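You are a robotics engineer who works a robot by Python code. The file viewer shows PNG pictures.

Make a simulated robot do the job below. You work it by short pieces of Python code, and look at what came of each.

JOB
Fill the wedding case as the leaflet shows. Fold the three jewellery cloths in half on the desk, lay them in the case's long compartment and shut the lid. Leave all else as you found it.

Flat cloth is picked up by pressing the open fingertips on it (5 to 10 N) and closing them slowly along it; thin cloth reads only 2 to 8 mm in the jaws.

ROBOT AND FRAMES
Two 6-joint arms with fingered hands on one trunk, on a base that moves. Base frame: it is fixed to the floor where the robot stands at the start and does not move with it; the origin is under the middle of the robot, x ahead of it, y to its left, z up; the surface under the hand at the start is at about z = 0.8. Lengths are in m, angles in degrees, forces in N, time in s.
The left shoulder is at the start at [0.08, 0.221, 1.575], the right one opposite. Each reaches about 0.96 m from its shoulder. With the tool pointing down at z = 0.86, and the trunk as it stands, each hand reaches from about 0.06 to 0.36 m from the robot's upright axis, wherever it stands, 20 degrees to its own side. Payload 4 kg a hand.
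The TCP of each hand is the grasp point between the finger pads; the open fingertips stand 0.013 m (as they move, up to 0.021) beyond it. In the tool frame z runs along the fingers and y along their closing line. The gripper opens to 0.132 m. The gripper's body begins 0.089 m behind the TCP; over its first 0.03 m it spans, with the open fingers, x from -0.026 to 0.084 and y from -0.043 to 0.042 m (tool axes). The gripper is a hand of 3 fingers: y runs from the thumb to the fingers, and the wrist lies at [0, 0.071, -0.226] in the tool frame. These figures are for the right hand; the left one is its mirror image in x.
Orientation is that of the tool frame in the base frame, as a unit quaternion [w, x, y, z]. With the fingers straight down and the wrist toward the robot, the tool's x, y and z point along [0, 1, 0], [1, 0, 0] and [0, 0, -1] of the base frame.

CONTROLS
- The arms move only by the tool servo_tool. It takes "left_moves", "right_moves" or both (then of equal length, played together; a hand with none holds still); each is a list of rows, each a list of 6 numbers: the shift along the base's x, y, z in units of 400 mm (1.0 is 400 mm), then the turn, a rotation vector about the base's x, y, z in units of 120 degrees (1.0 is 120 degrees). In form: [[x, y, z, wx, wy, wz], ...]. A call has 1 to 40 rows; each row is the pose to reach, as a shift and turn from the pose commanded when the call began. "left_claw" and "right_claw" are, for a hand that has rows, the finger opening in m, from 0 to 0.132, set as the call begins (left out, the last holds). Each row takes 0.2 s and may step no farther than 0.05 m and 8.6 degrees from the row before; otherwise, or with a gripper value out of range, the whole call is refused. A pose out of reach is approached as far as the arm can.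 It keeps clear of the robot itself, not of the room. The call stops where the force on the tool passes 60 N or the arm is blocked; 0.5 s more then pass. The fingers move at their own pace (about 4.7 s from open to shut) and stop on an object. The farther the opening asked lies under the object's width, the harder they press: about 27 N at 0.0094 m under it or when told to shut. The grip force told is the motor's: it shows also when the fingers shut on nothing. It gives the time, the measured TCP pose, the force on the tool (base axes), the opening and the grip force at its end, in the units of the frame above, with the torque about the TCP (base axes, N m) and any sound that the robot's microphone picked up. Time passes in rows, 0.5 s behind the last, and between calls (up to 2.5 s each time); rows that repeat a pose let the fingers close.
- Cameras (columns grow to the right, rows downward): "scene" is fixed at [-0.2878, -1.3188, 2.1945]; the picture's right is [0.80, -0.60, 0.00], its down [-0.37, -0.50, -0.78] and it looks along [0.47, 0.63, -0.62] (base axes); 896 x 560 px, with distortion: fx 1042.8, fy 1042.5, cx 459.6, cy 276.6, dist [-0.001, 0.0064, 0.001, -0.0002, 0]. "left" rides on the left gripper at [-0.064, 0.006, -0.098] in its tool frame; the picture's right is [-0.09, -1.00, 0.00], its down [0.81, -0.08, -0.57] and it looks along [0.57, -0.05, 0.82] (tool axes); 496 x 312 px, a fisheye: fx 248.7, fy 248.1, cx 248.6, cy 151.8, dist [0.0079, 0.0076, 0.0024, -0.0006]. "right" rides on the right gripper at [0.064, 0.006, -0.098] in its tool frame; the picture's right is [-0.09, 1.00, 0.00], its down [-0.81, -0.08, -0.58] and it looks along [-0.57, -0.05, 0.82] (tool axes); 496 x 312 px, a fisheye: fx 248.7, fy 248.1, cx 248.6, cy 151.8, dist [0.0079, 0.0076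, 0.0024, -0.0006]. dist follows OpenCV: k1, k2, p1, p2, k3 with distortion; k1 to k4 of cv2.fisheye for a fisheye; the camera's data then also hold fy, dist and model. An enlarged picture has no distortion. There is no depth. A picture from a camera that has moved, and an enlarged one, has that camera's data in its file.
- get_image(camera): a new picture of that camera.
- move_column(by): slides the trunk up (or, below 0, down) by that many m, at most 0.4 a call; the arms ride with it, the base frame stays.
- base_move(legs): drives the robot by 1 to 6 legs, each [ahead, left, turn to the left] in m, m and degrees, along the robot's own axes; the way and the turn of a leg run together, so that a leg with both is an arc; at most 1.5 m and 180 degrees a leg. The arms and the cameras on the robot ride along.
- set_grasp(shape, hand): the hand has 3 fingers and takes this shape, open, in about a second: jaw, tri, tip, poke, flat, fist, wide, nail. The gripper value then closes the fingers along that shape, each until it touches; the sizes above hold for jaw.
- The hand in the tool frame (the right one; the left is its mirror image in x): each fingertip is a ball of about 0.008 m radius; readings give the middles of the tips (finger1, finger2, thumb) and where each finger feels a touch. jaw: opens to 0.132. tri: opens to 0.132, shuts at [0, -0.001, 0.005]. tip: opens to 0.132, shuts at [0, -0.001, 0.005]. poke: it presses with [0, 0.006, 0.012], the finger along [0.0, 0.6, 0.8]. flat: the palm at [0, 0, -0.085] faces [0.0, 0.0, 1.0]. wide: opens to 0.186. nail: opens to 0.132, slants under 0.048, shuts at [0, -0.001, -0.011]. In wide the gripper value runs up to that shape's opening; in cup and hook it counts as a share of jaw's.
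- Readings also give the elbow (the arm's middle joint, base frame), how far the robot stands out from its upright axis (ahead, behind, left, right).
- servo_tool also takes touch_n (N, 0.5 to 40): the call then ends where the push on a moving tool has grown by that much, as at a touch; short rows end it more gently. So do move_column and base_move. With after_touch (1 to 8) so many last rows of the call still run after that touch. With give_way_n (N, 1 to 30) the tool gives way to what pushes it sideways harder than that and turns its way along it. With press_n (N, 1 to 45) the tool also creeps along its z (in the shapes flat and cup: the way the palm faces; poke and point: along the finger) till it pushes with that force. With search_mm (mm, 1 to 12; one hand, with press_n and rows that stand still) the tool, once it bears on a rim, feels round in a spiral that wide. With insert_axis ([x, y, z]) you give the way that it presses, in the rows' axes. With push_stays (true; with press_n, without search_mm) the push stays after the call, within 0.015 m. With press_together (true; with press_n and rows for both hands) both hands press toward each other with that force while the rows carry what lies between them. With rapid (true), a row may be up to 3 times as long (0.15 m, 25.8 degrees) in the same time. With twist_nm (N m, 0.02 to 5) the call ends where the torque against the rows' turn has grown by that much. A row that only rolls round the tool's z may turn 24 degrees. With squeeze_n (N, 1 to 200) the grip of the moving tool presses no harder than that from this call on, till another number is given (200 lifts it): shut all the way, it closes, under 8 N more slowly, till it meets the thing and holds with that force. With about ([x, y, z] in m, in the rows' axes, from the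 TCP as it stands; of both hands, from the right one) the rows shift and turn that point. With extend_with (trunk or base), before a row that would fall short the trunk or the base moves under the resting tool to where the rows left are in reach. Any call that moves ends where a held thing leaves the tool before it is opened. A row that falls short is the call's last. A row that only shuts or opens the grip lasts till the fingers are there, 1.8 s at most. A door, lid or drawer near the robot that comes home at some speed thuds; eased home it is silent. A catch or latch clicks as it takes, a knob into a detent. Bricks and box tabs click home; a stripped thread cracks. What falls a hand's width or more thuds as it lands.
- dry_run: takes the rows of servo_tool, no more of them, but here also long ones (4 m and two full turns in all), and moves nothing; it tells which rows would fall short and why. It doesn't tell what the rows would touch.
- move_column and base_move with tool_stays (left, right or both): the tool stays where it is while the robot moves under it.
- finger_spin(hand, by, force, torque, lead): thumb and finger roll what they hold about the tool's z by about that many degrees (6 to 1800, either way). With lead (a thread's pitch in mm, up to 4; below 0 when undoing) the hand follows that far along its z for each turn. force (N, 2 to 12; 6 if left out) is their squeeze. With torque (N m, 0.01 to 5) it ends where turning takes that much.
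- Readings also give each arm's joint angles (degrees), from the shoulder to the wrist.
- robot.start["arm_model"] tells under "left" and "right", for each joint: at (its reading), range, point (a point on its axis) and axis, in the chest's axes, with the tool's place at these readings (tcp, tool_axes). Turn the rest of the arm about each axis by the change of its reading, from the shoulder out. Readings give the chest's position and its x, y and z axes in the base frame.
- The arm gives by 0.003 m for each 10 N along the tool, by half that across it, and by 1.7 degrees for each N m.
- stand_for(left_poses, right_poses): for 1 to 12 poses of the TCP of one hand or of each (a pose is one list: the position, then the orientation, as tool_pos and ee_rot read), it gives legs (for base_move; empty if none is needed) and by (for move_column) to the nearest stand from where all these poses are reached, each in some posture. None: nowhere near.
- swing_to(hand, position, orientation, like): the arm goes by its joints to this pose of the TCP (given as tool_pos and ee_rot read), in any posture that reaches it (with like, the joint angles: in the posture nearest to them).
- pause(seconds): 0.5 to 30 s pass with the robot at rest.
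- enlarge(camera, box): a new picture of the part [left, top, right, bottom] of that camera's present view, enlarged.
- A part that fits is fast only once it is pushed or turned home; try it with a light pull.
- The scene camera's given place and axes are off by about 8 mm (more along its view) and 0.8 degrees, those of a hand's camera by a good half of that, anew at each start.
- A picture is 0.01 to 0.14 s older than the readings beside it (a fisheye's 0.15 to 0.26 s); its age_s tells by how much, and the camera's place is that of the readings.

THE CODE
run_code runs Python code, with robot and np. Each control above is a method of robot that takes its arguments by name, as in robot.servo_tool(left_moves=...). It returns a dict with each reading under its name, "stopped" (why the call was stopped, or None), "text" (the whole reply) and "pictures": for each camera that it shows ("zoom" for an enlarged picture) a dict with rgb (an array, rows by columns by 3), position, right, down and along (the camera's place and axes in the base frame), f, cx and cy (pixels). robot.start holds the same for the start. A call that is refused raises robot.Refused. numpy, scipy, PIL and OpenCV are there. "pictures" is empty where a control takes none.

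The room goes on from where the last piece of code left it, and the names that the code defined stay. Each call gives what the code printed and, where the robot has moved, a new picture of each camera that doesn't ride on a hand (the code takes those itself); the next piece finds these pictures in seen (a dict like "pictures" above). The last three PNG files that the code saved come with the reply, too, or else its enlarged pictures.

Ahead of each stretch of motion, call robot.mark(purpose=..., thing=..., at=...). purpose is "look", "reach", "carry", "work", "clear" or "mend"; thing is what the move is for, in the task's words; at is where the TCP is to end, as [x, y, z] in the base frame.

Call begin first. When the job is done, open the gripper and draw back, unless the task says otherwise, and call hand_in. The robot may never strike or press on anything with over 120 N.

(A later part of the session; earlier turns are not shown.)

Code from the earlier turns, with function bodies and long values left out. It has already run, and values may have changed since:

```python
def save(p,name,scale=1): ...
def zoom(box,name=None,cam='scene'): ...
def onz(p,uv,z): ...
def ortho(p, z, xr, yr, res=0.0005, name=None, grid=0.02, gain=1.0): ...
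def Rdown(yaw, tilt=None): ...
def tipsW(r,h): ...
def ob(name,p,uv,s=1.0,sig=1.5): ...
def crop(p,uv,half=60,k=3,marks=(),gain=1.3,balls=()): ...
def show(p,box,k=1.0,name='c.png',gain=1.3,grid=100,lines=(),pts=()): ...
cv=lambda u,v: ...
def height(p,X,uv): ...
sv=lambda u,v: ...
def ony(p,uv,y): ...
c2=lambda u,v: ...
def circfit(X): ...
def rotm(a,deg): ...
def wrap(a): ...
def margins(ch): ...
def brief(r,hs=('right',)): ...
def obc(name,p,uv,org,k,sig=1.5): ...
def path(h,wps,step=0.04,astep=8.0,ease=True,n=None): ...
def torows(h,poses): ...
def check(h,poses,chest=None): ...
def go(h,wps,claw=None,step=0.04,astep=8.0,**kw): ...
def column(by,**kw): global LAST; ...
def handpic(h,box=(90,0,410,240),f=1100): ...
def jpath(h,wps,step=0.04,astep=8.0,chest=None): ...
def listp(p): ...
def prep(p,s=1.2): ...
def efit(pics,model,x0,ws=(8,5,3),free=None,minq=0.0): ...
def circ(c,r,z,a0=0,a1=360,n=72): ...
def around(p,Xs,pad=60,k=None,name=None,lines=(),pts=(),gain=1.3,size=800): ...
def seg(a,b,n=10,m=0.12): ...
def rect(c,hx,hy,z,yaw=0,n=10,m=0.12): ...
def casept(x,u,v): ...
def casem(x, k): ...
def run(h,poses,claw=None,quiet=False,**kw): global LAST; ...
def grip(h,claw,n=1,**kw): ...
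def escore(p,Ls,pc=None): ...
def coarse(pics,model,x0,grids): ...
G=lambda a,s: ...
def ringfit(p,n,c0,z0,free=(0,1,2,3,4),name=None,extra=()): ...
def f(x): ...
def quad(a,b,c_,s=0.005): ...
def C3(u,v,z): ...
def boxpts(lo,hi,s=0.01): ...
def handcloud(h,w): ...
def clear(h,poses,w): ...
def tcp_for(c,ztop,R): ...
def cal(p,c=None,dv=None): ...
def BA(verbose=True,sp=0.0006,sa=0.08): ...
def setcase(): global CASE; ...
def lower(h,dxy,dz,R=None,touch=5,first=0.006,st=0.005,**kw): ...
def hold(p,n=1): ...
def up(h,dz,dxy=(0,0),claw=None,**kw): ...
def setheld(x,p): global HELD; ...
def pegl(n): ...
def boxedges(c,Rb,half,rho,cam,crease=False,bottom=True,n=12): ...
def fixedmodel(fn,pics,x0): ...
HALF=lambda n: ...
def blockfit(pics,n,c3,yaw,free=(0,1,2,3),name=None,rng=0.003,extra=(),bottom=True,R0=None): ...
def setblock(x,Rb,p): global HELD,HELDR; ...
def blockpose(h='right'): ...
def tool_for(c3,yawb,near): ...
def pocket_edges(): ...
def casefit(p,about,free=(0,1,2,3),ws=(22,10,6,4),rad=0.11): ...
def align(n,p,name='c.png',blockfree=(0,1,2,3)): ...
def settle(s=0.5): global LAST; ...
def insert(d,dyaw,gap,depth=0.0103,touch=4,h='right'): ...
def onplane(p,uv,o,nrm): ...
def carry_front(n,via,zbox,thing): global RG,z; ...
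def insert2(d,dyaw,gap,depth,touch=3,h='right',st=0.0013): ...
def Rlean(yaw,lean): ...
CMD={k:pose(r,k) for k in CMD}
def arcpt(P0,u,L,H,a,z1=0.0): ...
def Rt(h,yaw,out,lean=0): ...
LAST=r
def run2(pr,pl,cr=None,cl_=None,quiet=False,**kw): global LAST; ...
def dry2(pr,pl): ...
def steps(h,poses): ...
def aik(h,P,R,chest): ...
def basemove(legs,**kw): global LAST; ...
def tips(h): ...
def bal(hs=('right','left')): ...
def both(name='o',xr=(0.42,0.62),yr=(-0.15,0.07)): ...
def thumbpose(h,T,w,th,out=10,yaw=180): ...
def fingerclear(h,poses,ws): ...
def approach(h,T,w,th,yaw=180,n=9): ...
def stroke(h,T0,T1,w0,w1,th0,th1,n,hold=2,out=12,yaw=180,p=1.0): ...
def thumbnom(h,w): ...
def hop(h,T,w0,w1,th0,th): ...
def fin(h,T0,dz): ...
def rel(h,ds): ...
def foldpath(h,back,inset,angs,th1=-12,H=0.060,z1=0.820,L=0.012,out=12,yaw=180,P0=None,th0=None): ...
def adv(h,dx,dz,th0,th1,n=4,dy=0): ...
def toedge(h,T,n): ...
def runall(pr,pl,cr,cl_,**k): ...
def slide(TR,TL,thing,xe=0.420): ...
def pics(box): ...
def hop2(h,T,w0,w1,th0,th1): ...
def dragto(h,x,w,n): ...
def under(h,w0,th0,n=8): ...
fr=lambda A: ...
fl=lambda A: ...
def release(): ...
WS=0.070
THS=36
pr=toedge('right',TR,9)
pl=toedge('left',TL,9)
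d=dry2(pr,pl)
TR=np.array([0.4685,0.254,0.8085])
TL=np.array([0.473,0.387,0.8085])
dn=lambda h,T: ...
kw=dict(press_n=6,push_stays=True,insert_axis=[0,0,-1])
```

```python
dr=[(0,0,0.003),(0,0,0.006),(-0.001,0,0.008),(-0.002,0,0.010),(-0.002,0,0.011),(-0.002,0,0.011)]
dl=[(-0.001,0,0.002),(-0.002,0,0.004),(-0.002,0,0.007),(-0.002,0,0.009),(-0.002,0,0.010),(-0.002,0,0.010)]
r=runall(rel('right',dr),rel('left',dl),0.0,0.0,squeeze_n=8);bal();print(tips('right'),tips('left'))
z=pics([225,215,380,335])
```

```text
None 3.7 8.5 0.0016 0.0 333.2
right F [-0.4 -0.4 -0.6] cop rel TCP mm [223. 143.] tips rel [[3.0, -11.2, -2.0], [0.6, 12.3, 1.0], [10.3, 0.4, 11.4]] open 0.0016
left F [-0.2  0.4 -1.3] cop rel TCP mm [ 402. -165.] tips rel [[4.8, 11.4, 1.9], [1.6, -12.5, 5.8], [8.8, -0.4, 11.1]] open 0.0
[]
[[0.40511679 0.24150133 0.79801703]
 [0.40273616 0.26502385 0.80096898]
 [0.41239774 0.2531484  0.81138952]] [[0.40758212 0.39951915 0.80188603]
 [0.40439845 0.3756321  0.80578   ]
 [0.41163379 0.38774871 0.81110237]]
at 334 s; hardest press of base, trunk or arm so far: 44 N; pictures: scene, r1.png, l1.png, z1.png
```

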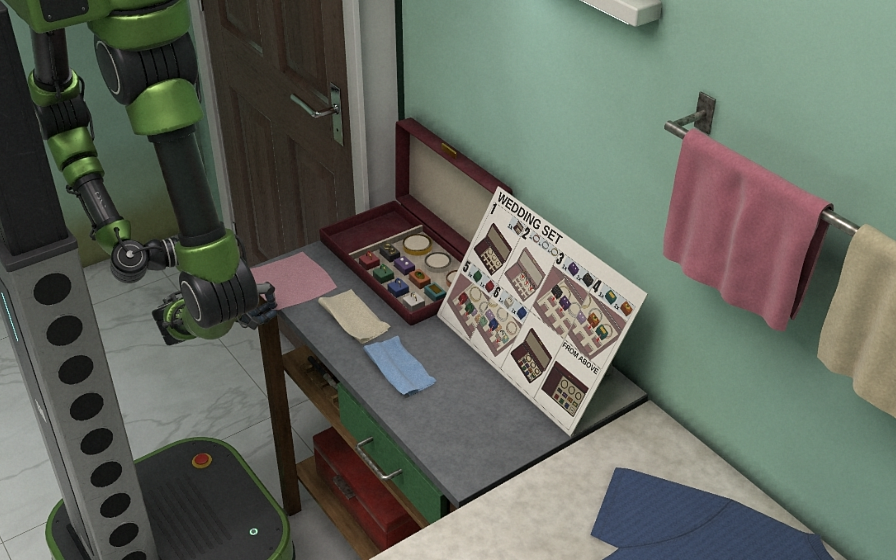

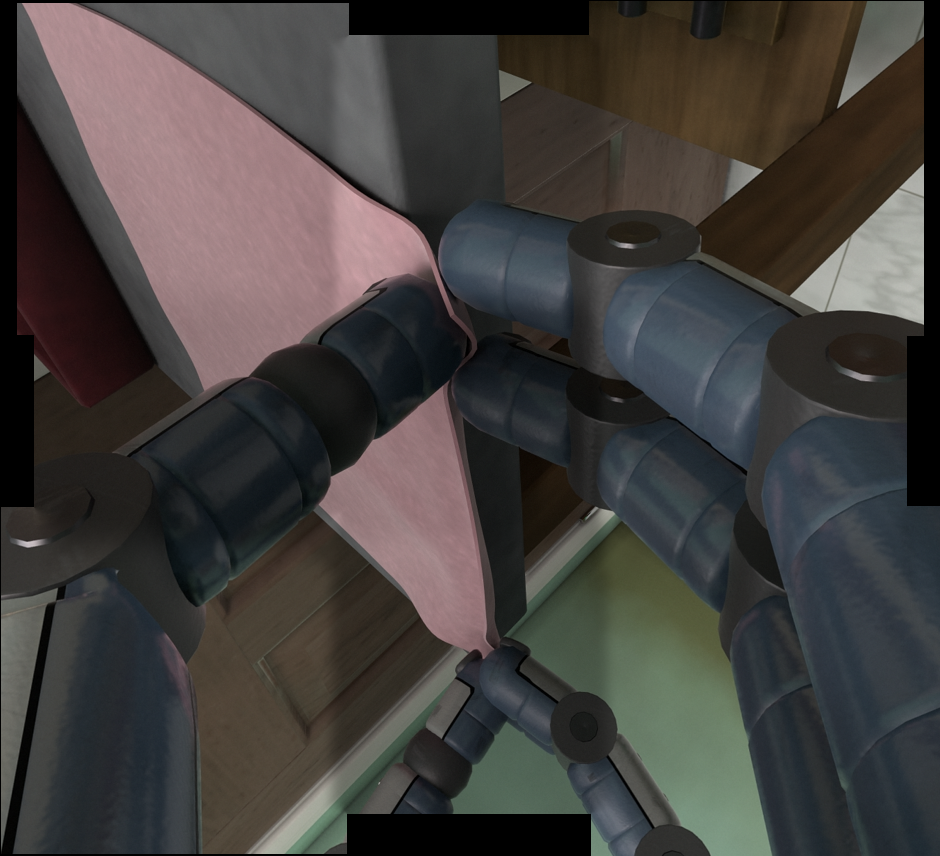

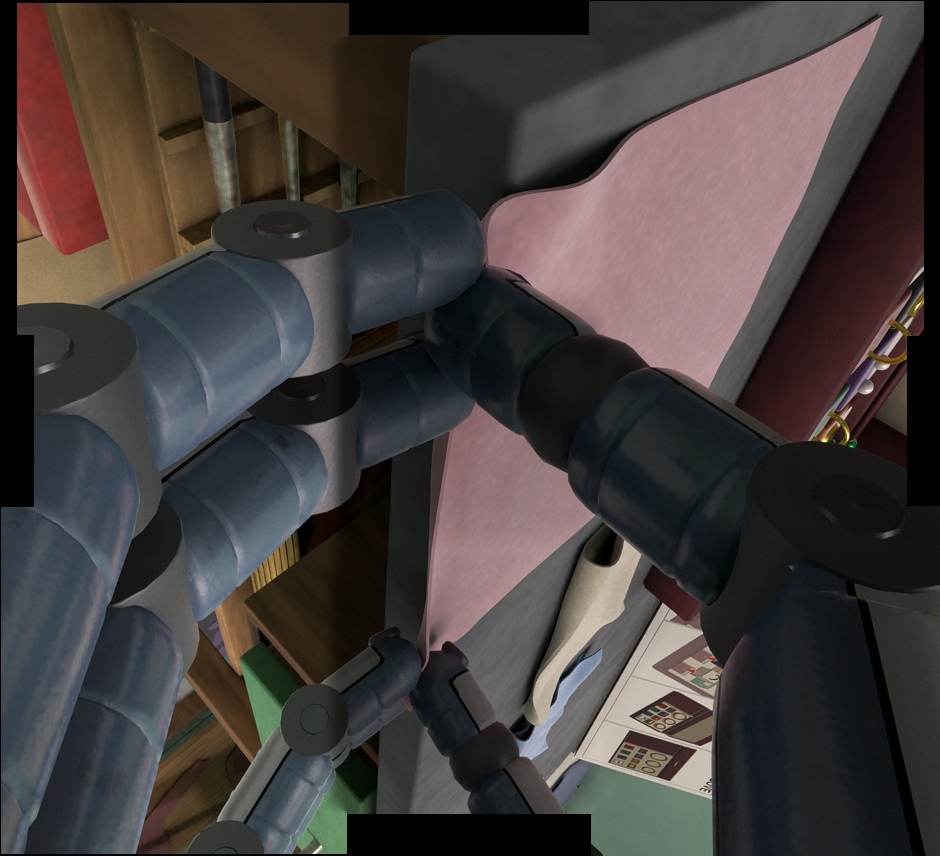

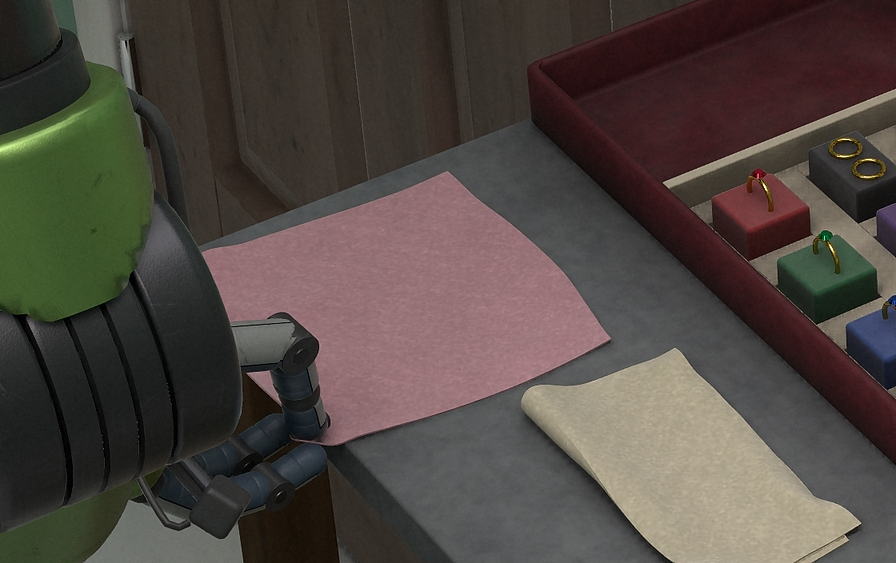

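```python
c=cal(z);BLc=np.array(onz(c,(447,172),0.801)).ravel();BRc=np.array(onz(c,(610,339),0.801)).ravel();print(BLc,BRc)
F0={h:CMD[h][0].copy() for h in CMD};TH00=np.degrees(np.arcsin(CMD['right'][1][0,2]/np.cos(np.radians(12))));print(F0,TH00)
fr=lambda A:foldpath('right',BRc,0.011,A,P0=F0['right'],th0=TH00,L=0.017,z1=0.820,th1=-15);fl=lambda A:foldpath('left',BLc,0.011,A,P0=F0['left'],th0=TH00,L=0.018,z1=0.820,th1=-15)
AA=[6,18,33,49,66,84,102,119,135,150,163,173,180]
m=min(check('right',fr(AA)),check('left',fl(AA)));print(steps('right',fr(AA)))
robot.mark(purpose='work',thing='pink jewellery cloth',at=[float(v) for v in fr([180])[0][0]])
if m>5:
    r=run2(fr(AA),fl(AA),0.0,0.0,squeeze_n=8,quiet=True);print(r['stopped'],r['right_grasp_force'],r['left_grasp_force'],r['right_opening'],r['left_opening'])
z=pics([245,215,380,335])
```

```text
[0.56153848 0.39364413 0.801     ] [0.55680024 0.2380884  0.801     ]
{'left': array([0.4028, 0.3881, 0.8067]), 'right': array([0.4021, 0.2527, 0.8045])} 46.31109326494537
rows 13 min margin 14.1 at 12 [ -17.   -3.    0.   88.    2.  -58. -158.] end [ -17.   -3.    0.   88.    2.  -58. -158.] max dq 25.0
rows 13 min margin 14.9 at 12 [ -18.   -2.    0.   88.    2.  -58. -157.] end [ -18.   -2.    0.   88.    2.  -58. -157.] max dq 25.0
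(np.float64(0.0219), np.float64(6.13))
None 3.4 8.4 0.0 0.0
at 337 s; hardest press of base, trunk or arm so far: 44 N; pictures: scene, r1.png, l1.png, z1.png
```

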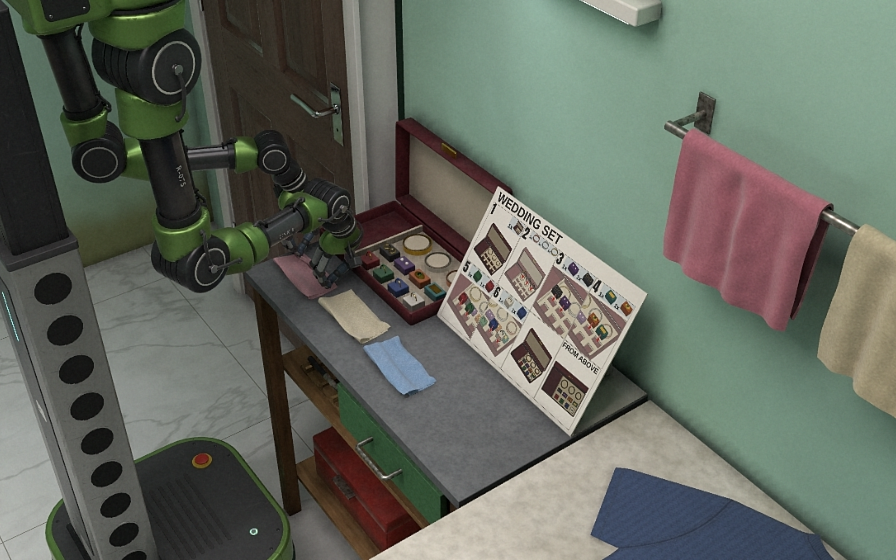

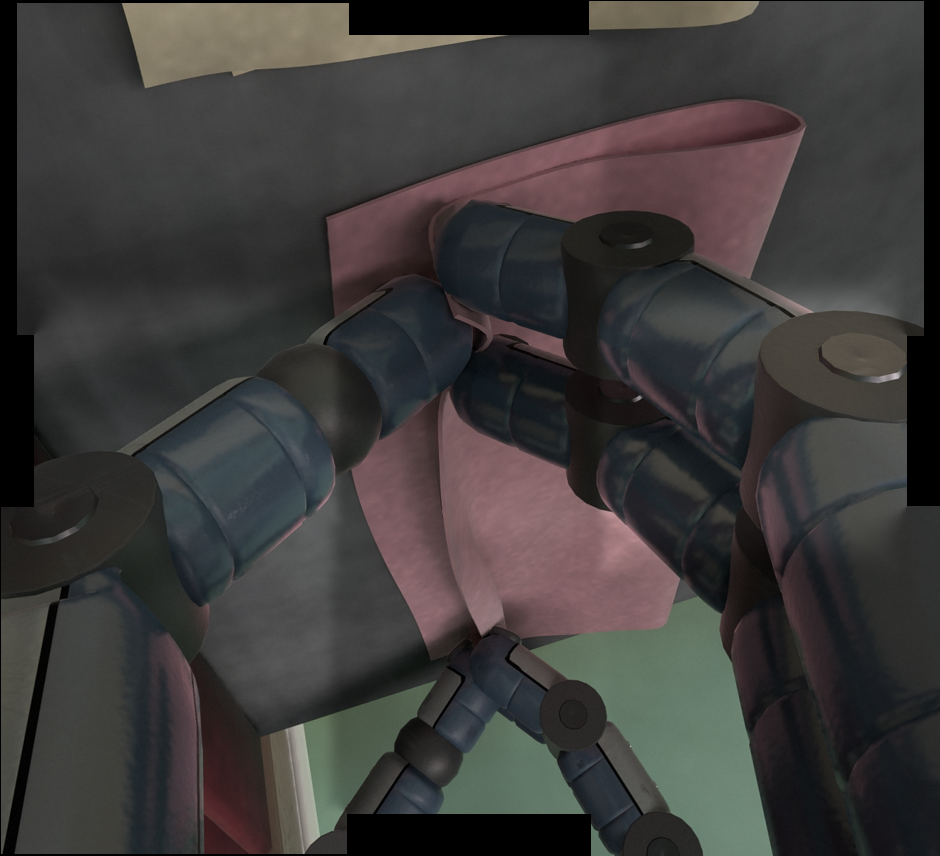

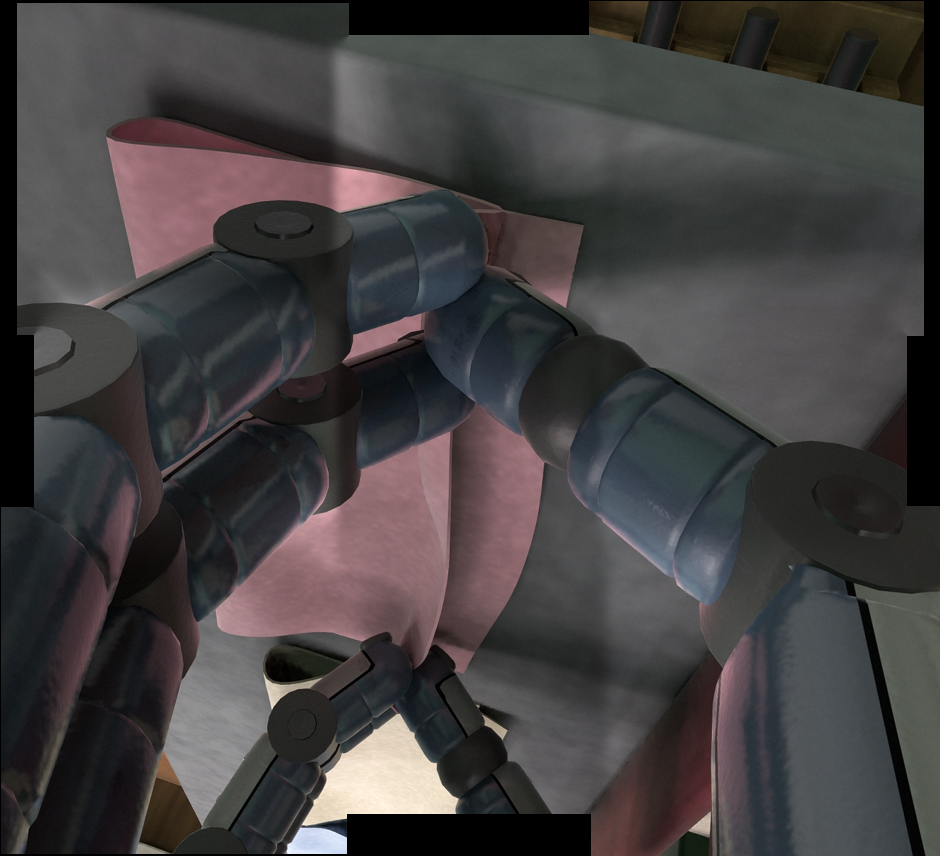

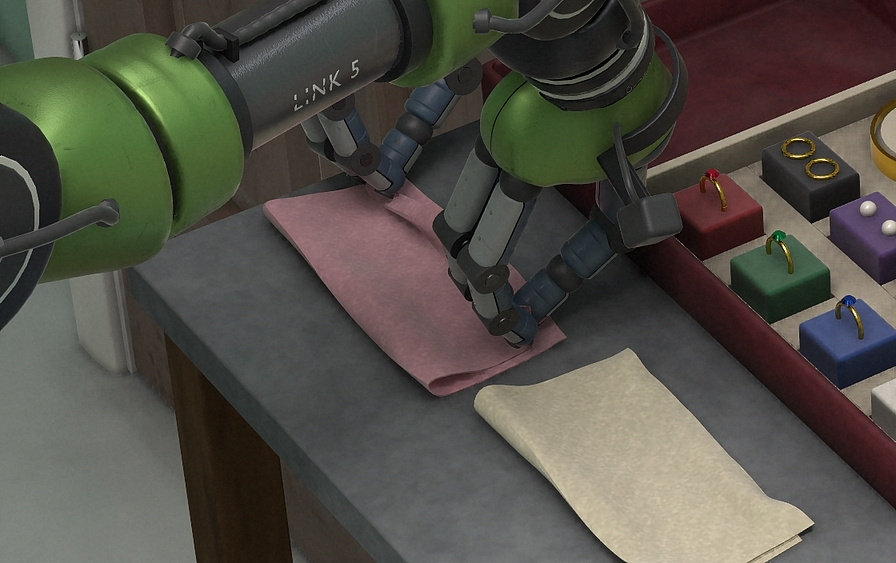

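```python
z=zoom([290,230,335,270],'z1.png')
z=zoom([215,175,295,240],'z2.png','right')
z=zoom([200,45,290,135],'z3.png','left')
print(tips('left'),LAST['left_opening'],[l for l in LAST['text'].split('\n') if 'touch' in l])
```

```text
[[0.54217331 0.39387635 0.81369521]
 [0.5440912  0.36995001 0.81813844]
 [0.55222314 0.38211754 0.81448976]] 0.0 []
at 337 s; hardest press of base, trunk or arm so far: 44 N; pictures: z1.png, z2.png, z3.png
```

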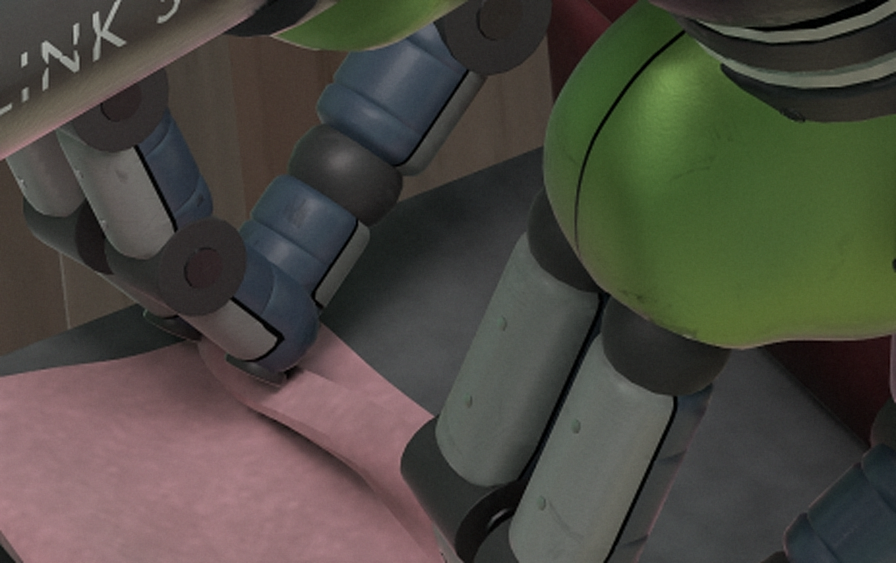

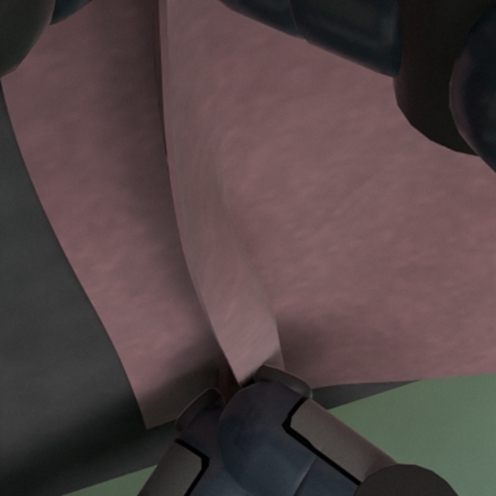

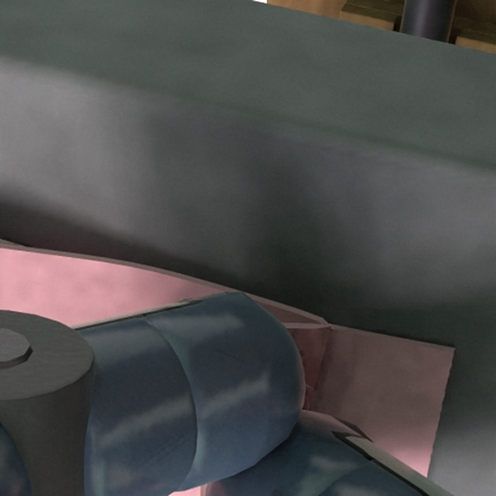

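```python
pr=adv('right',0.003,0.001,-15,-16,n=3);pl=adv('left',0.007,0.003,-15,-18,n=3,dy=0.001)
r=runall(pr,pl,None,None)
robot.mark(purpose='clear',thing='pink jewellery cloth',at=[0.523,0.245,0.885])
r=release();settle()
both(xr=(0.42,0.62),yr=(0.20,0.44))
z=zoom([245,215,380,335],'z1.png')
```

```text
None 3.4 8.4 0.0 0.0 338.0
None 0.0 0.1 0.035 0.0359 340.6
at 341 s; hardest press of base, trunk or arm so far: 44 N; pictures: scene, o1.png, o2.png, z1.png
```

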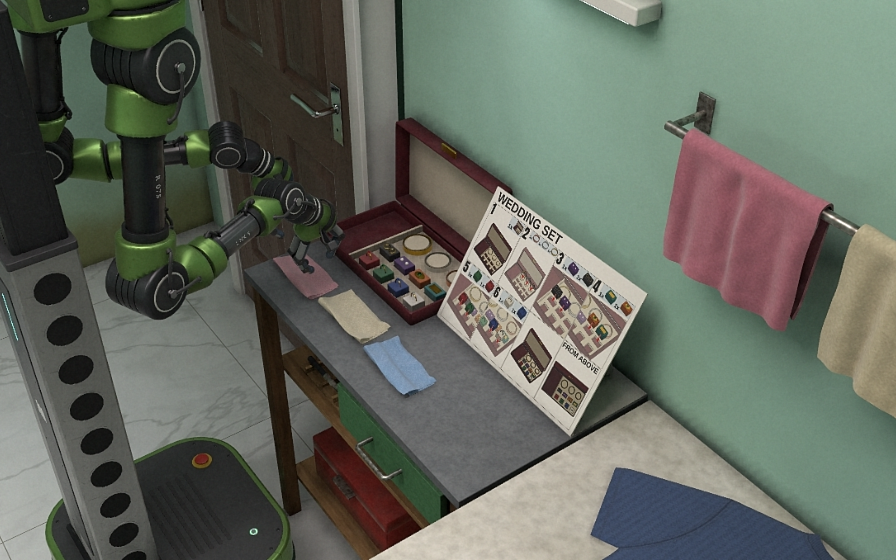

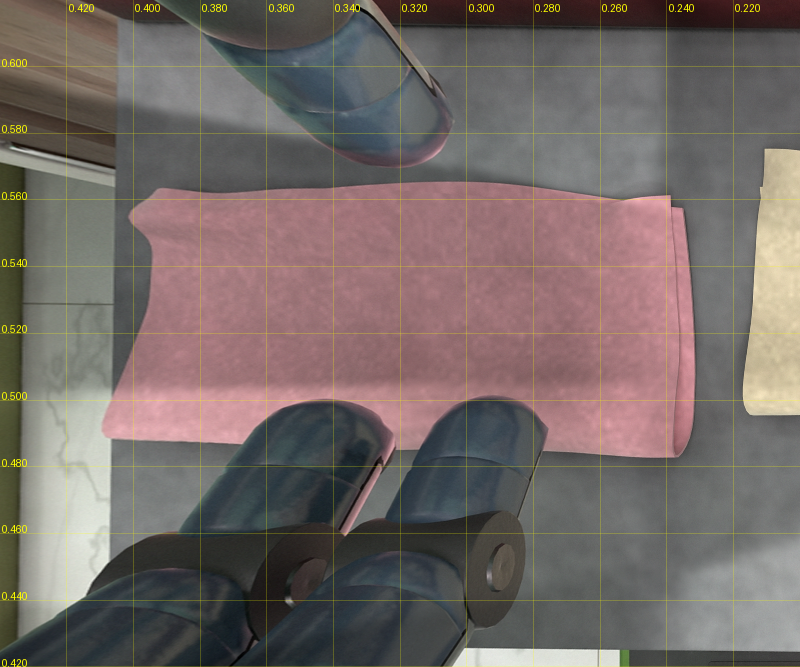

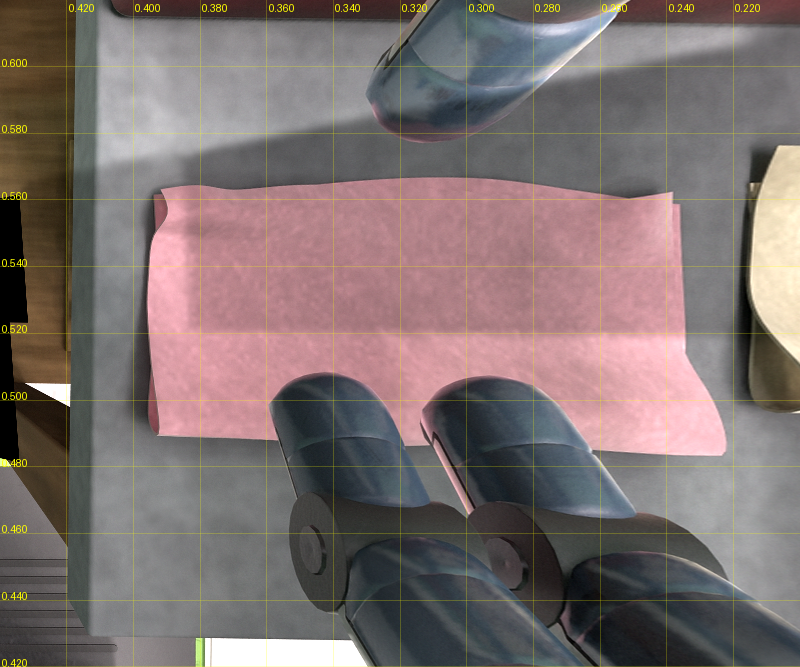

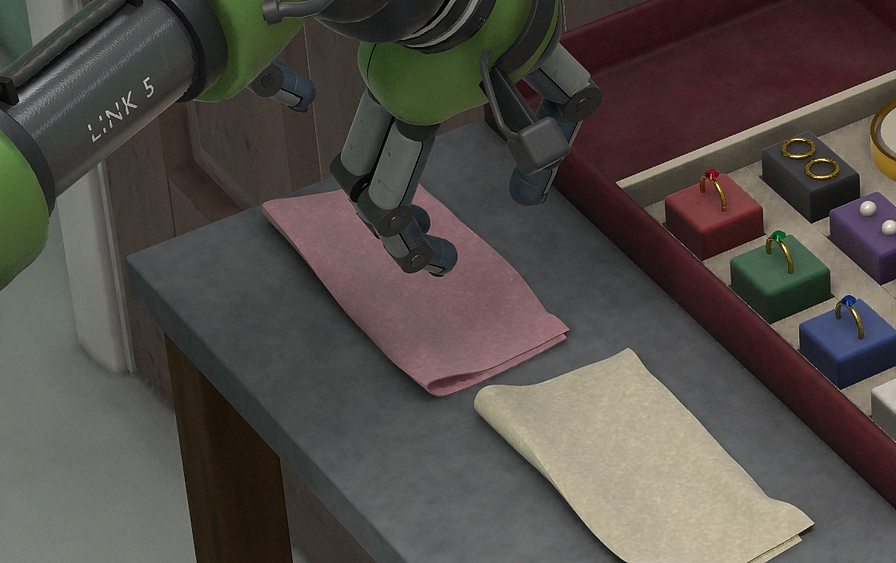

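```python
def Rside(phi,yaw=-90): return rotm([1,0,0],-phi)@Rdown(yaw)
def fpose(F,w,phi,yaw=-90):
    R=Rside(phi,yaw);return (np.array(F)-R@np.array([0,w/2+.008,.005]),R)
K=[('blue',fpose((0.528,0.005,0.81),0.07,-4)),('beige',fpose((0.535,0.185,0.81),0.07,-4)),('mid',fpose((0.53,0.33,0.81),0.07,-4)),('lean',fpose((0.525,0.37,0.81),0.07,38)),('pinch',fpose((0.525,0.412,0.812),0,48)),
   ('lift',(np.array([0.55,0.35,0.99]),Rside(15))),('hi',(np.array([0.765,0.343,0.985]),Rlean(0,30))),('touch',(np.array([0.765,0.343,0.94]),Rlean(0,30))),('lo',(np.array([0.66,0.343,0.84]),Rlean(0,22))),('hi180',(np.array([0.765,0.343,0.985]),Rlean(180,25))),('lo180',(np.array([0.66,0.343,0.84]),Rlean(180,20)))]
for by in (0.16,0.19,0.22,0.25,0.32):
    for cz in (1.493,1.54):
        print(by,cz,' '.join('%s %.0f'%(n,aik('left',P,R,[0.113,by,cz])[1]) for n,(P,R) in K))
for n,(P,R) in K: print(n,np.round(aik('left',P,R,[0.113,0.19,1.493])[0]))
```

```text
0.16 1.493 blue 11 beige 9 mid 20 lean 38 pinch 33 lift 0 hi 0 touch 8 lo 11 hi180 0 lo180 9
0.16 1.54 blue -36 beige 16 mid 26 lean 45 pinch 42 lift 7 hi 8 touch 16 lo 19 hi180 2 lo180 17
0.19 1.493 blue -23 beige 8 mid 17 lean 37 pinch 33 lift -2 hi 1 touch 8 lo 11 hi180 7 lo180 21
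0.19 1.54 blue -53 beige 16 mid 23 lean 46 pinch 42 lift 5 hi 8 touch 16 lo 20 hi180 10 lo180 33
0.22 1.493 blue -42 beige 7 mid 14 lean 37 pinch 34 lift -3 hi 1 touch 8 lo 11 hi180 13 lo180 31
0.22 1.54 blue -72 beige 15 mid 21 lean 46 pinch 43 lift 4 hi 9 touch 17 lo 20 hi180 17 lo180 45
0.25 1.493 blue -62 beige 7 mid 12 lean 37 pinch 35 lift -5 hi 2 touch 9 lo 12 hi180 18 lo180 39
0.25 1.54 blue -91 beige 16 mid 19 lean 46 pinch 43 lift 2 hi 9 touch 17 lo 21 hi180 24 lo180 51
0.32 1.493 blue -110 beige 10 mid 8 lean 37 pinch 36 lift -8 hi 4 touch 12 lo 15 hi180 30 lo180 53
0.32 1.54 blue -137 beige -28 mid 15 lean 45 pinch 45 lift -1 hi 12 touch 20 lo 25 hi180 37 lo180 45
blue [-53.  45.   0.  12. -25. -94. -31.]
beige [ -38.   11.    0.   70.  -35. -107.  -55.]
mid [-20.  -2.   0.  84. -41. -98. -71.]
lean [  13.   -3.    0.   81.   -2.  -78. -103.]
pinch [  21.   -1.    0.   79.    8.  -82. -113.]
lift [ -11.    0.    0.  114.  -28. -117.  -91.]
hi [  -7.   24.    0.   80.    1. -114.    8.]
touch [  -7.   24.    0.   74.    1. -107.    8.]
lo [  -8.   12.    0.   74.    3. -104.    9.]
hi180 [  -9.    6.    0.   96.  -13.  -38. -165.]
lo180 [ -11.   -6.    0.   87.  -25.  -24. -151.]
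at 341 s; hardest press of base, trunk or arm so far: 44 N; pictures: none, as the robot has not moved
```

```python
robot.mark(purpose='reach',thing='pink jewellery cloth',at=[0.526,0.40,0.785])
r=basemove([[0.003,-0.171,0.4]])
WT=0.066;PH=40
FP=np.array([0.527,0.366,0.8095])
Pe,Re=fpose(FP+[0,0.003,0.016],WT,PH)
N=15
pl=path('left',[(np.array([0.52,0.33,0.885]),rotm([1,0,0],-22)@Rdown(-130)),(Pe+[0,0.004,0.04],Rside(PH-4,-94)),(Pe,Re)],n=N)
pr=path('right',[(np.array([0.36,-0.03,0.90]),Rt('right',180,12,30))],n=N)
print(steps('right',pr),steps('left',pl));check('right',pr);check('left',pl)
def thumbclear(poses,ws,ye=0.412):
    o=[]
    for (P,R),w in zip(poses,np.broadcast_to(ws,len(poses))):
        p=P+R@np.array([0,-(w/2+.009),.004]);o.append(round(float(np.hypot(max(p[1]-ye,0),max(p[2]-0.8,0))-0.010)*1e3,1))
    return o
print(thumbclear(pl,WT));d=dry2(pr,pl)
```

```text
t 343.1 stopped None chest [0.1172, 0.1492, 1.4928] base [0.1173, 0.1537, 0.5]
right [0.5271 0.0781 0.8852] yaw -179.8 z [ 0.101  0.213 -0.972] F [0.0, 0.1, -0.3] T [0.0, -0.01, -0.02] open 0.035 grip 0.0
  tips [[0.0113, 0.026, 0.0056], [-0.0113, 0.026, 0.0049], [0.0009, -0.0269, 0.0042]] q [-22.9, -19.0, 0.0, 110.6, -10.7, -45.2, -148.8]
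left [0.5343 0.2202 0.8873] yaw -179.6 z [ 0.102 -0.207 -0.973] F [-0.2, -0.2, -0.6] T [-0.03, -0.06, 0.01] open 0.0359 grip 0.0
  tips [[-0.0119, 0.0258, 0.0044], [0.0125, 0.0255, 0.0061], [-0.001, -0.0272, 0.0038]] q [-23.4, -17.5, 0.0, 109.9, -11.3, -46.1, -148.3]
hardest press of base, trunk or arm so far: 44 N
(np.float64(0.0144), np.float64(1.74)) (np.float64(0.0229), np.float64(7.16))
rows 15 min margin -26.8 at 14 [ 134.  -55.    0.  118.   41. -122.   50.] end [ 134.  -55.    0.  118.   41. -122.   50.] max dq 219.0
rows 15 min margin 25.7 at 0 [ -21.  -18.    0.  110.  -11.  -48. -146.] end [  21.   -2.    0.   82.   -0.  -80. -111.] max dq 6.0
[76.5, 74.3, 71.9, 69.3, 66.7, 64.0, 61.3, 58.3, 52.9, 45.1, 35.6, 28.9, 22.2, 14.5, 11.2]
every row is in reach
left fingertips at the last pose, as now bent (base frame): [[0.515, 0.382, 0.816], [0.539, 0.381, 0.815], [0.527, 0.423, 0.783]]
right fingertips at the last pose, as now bent (base frame): [[0.341, -0.04, 0.881], [0.338, -0.016, 0.885], [0.385, -0.028, 0.911]]
at 343 s; hardest press of base, trunk or arm so far: 44 N; pictures: scene
```

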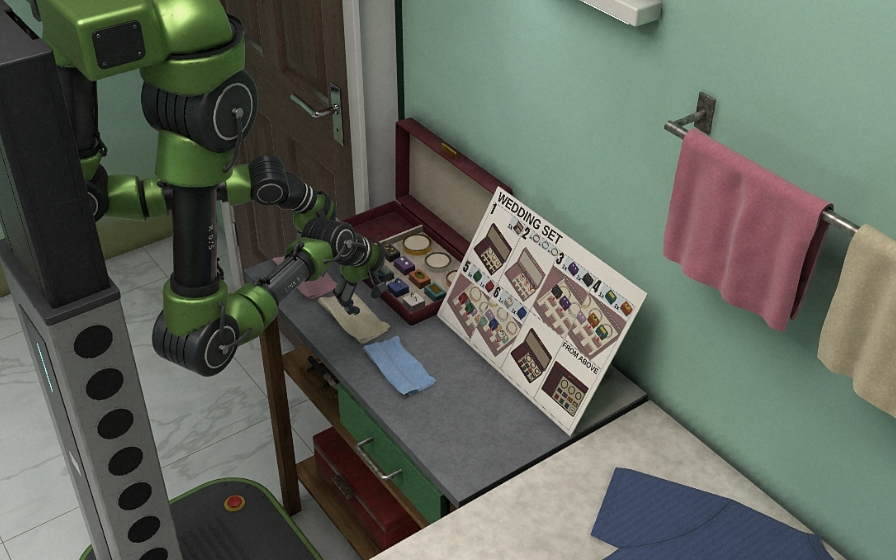

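```python
pr=path('right',[(np.array([0.44,-0.21,0.90]),Rlean(105,12))],n=N)
print(steps('right',pr));m=check('right',pr);clear('right',pr,0.04);d=dry2(pr,pl)
if m>5 and 'every row' in d['text']:
    r=run2(pr,pl,None,WT,quiet=True);print(r['stopped']);settle()
    BIAS={h:(np.array(LAST[h+'_contact_force']),np.array(LAST[h+'_torque'])) for h in CMD}
    hl=handpic('left',(70,0,430,280))
    ortho(cal(hl),0.803,(0.44,0.62),(0.22,0.46),0.0003,'o1.png',0.02,1.5);print(tips('left'))
    save(robot.get_image(camera='left')['pictures']['left'],'l1.png',2)
    z=zoom([225,200,380,335],'z1.png')
```

```text
(np.float64(0.0218), np.float64(5.46))
rows 15 min margin 26.1 at 0 [ -22.  -20.    0.  111.  -13.  -46. -146.] end [  21.  -29.    0.  120.  -33.  -60. -113.] max dq 5.0
clearance mm {}
right hand would fall short: row 13, 14, 15 (row 13: the arm would meet the robot's body; short by 0.02 m and 5.0 degrees; no clear posture reaches the last pose from here; it does with the base 0.0 m ahead and 0.1 to the left; it does with the tool turned by [-14.0, -4.0, -3.0] degrees about the base axes; with extend_with the robot looks for a place from which the rows are in reach)
left fingertips at the last pose, as now bent (base frame): [[0.515, 0.382, 0.816], [0.539, 0.381, 0.815], [0.527, 0.423, 0.783]]
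right fingertips at the last pose, as now bent (base frame): [[0.423, -0.187, 0.892], [0.445, -0.181, 0.896], [0.447, -0.235, 0.898]]
at 343 s; hardest press of base, trunk or arm so far: 44 N; pictures: scene
```

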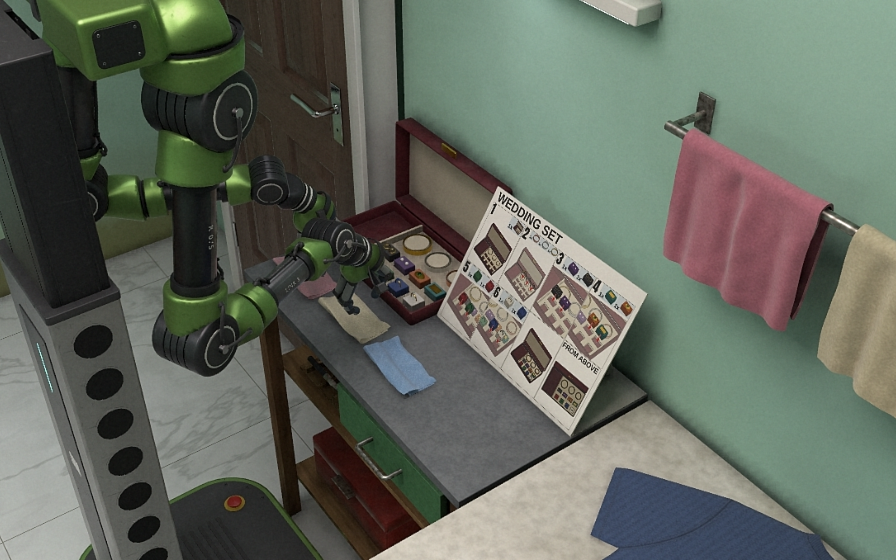

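```python
pr=path('right',[(np.array([0.50,-0.24,0.885]),Rlean(110,5))],n=N)
print(steps('right',pr));m=check('right',pr);clear('right',pr,0.04);d=dry2(pr,pl)
if m>5 and 'every row' in d['text']:
    r=run2(pr,pl,None,WT,quiet=True);print(r['stopped']);settle()
    BIAS={h:(np.array(LAST[h+'_contact_force']),np.array(LAST[h+'_torque'])) for h in CMD}
    hl=handpic('left',(70,0,430,280))
    ortho(cal(hl),0.803,(0.44,0.62),(0.22,0.46),0.0003,'o1.png',0.02,1.5);print(tips('left'))
    save(robot.get_image(camera='left')['pictures']['left'],'l1.png',2)
    z=zoom([225,200,380,335],'z1.png')
```

```text
(np.float64(0.0231), np.float64(5.14))
rows 15 min margin 25.0 at 0 [ -22.  -19.    0.  111.  -12.  -46. -147.] end [  21.  -15.    0.  109.  -31.  -65. -123.] max dq 3.0
clearance mm {}
every row is in reach
left fingertips at the last pose, as now bent (base frame): [[0.515, 0.382, 0.816], [0.539, 0.381, 0.815], [0.527, 0.423, 0.783]]
right fingertips at the last pose, as now bent (base frame): [[0.48, -0.219, 0.879], [0.502, -0.21, 0.881], [0.509, -0.264, 0.882]]
None
[[0.51533798 0.37007334 0.82562368]
 [0.53903472 0.36969006 0.82364953]
 [0.5272379  0.43377689 0.77275196]]
at 347 s; hardest press of base, trunk or arm so far: 44 N; pictures: scene, o1.png, l1.png, z1.png
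```

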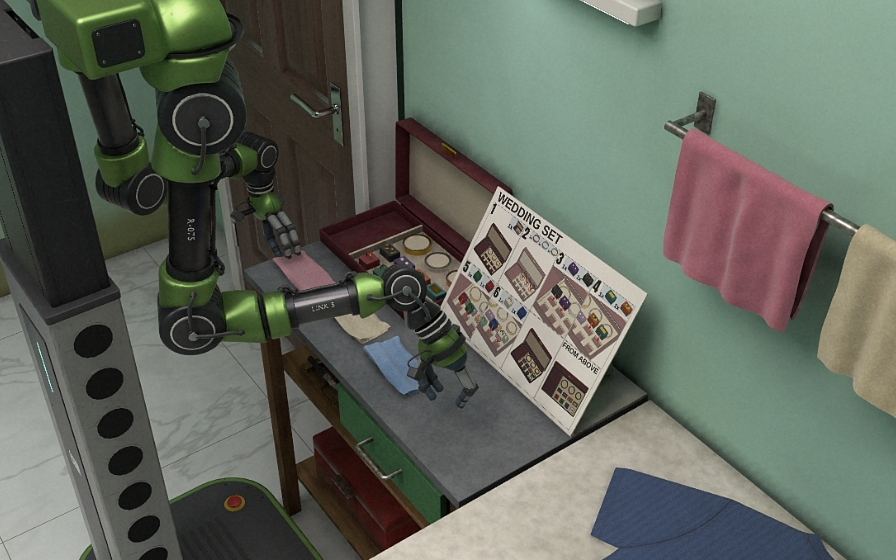

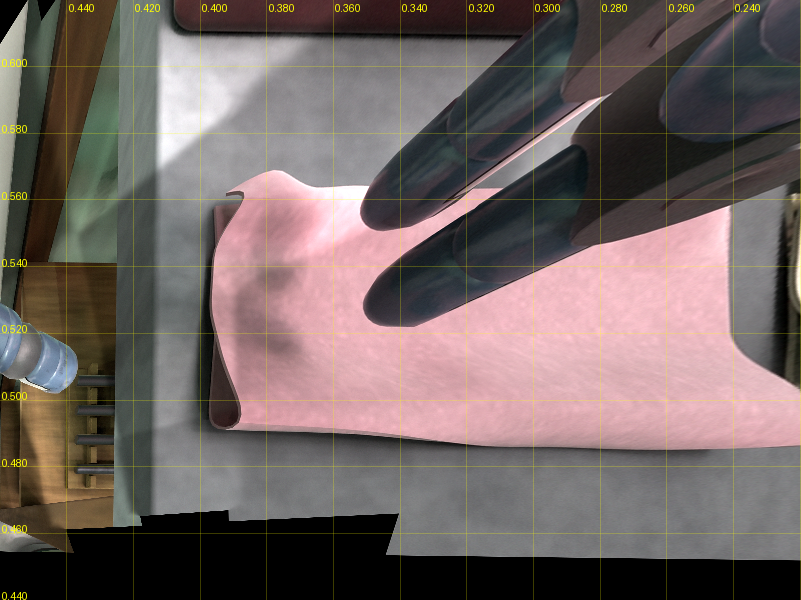

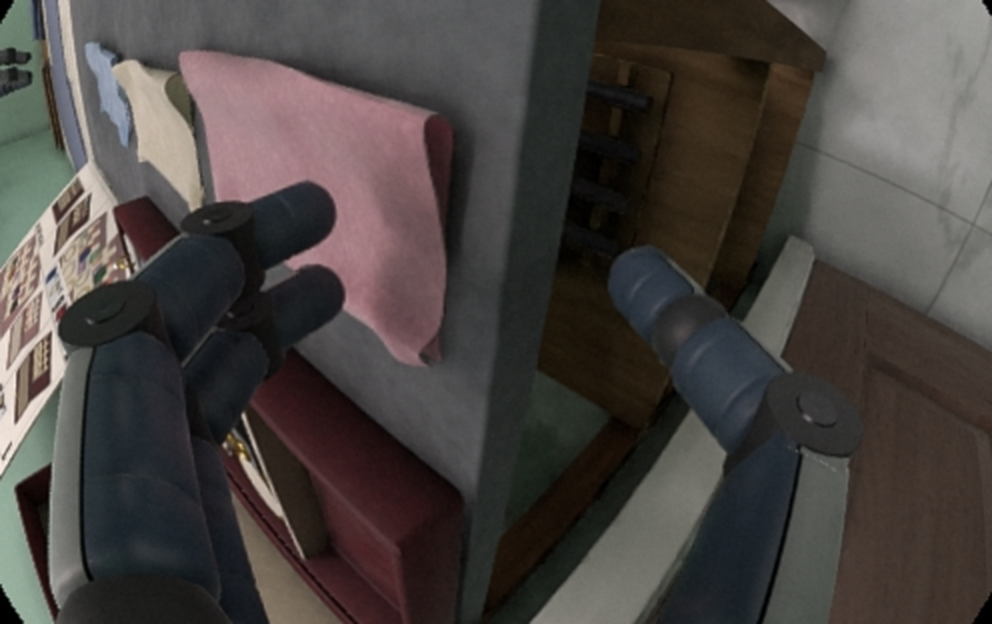

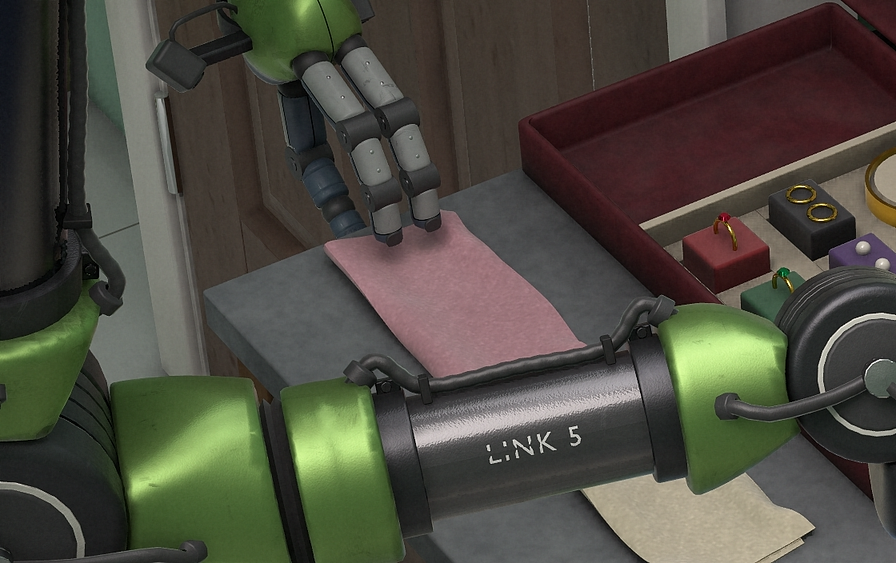

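```python
def run1(ps,claw=None,h='left',**k):
    import re
    r=run(h,ps,claw,quiet=True,**k)
    while r['stopped'] and 'left the tool' in r['stopped'] and k.get('press_n'):
        i=int(re.search(r'row (\d+)',r['stopped']).group(1));print('resume after',i);ps=ps[i:]
        if not ps: break
        r=run(h,ps,claw,quiet=True,**k)
    print(r['stopped'],'grip',r[h+'_grasp_force'],'open',r[h+'_opening'],'t',r['time'],[l for l in r['text'].split('\n') if 'sound' in l or 'heard' in l]);return r
def fnom(w): P,R=CMD['left'];return P+R@np.array([0,w/2+.008,.005])
def lpic(box=(130,30,370,270)):
    save(handpic('left',box,f=800),'l1.png',1)
FP=np.array([0.526,0.367,0.8095])
r=run1([fpose(FP+[0,0,d],WT,PH) for d in (0.008,0.003,0)])
kw=dict(press_n=4,push_stays=True,insert_axis=[0,0,-1])
r=run1([CMD['left']]*3,**kw);bal(('left',))
robot.mark(purpose='work',thing='pink jewellery cloth',at=[0.526,0.42,0.8])
dy=0.408-fnom(WT)[1]
r=run1(rel('left',[(0,dy*t,0) for t in list(np.arange(1,8)/7)+[1]]),**kw);bal(('left',));print(tips('left'))
hl=handpic('left',(70,0,430,280))
ortho(cal(hl),0.803,(0.44,0.62),(0.22,0.46),0.0003,'o1.png',0.02,1.5)
lpic();z=zoom([245,215,345,295],'z1.png')
```

```text
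None grip 0.1 open 0.0655 t 348.1 []
None grip 0.0 open 0.0669 t 349.3 []
left F [-1.6  1.2  4.7] cop rel TCP mm [  1. -38.] tips rel [[-11.9, -35.8, 8.1], [11.6, -35.9, 8.2], [0.1, 28.9, -46.2]] open 0.0669
[]
None grip 0.0 open 0.0665 t 351.3 []
left F [ 0.3 -5.   6.4] cop rel TCP mm [  2. -25.] tips rel [[-11.9, -35.7, 8.3], [11.8, -35.0, 8.0], [0.1, 28.8, -46.2]] open 0.0665
['left_touch: [[-0.0124, 0.0364, 0.0117], [0.0123, 0.0372, 0.0108], -]']
[[0.51371656 0.40405371 0.80828538]
 [0.53741822 0.40481317 0.80801241]
 [0.52567532 0.46862542 0.75381462]]
at 351 s; hardest press of base, trunk or arm so far: 44 N; pictures: scene, o1.png, l1.png, z1.png
```

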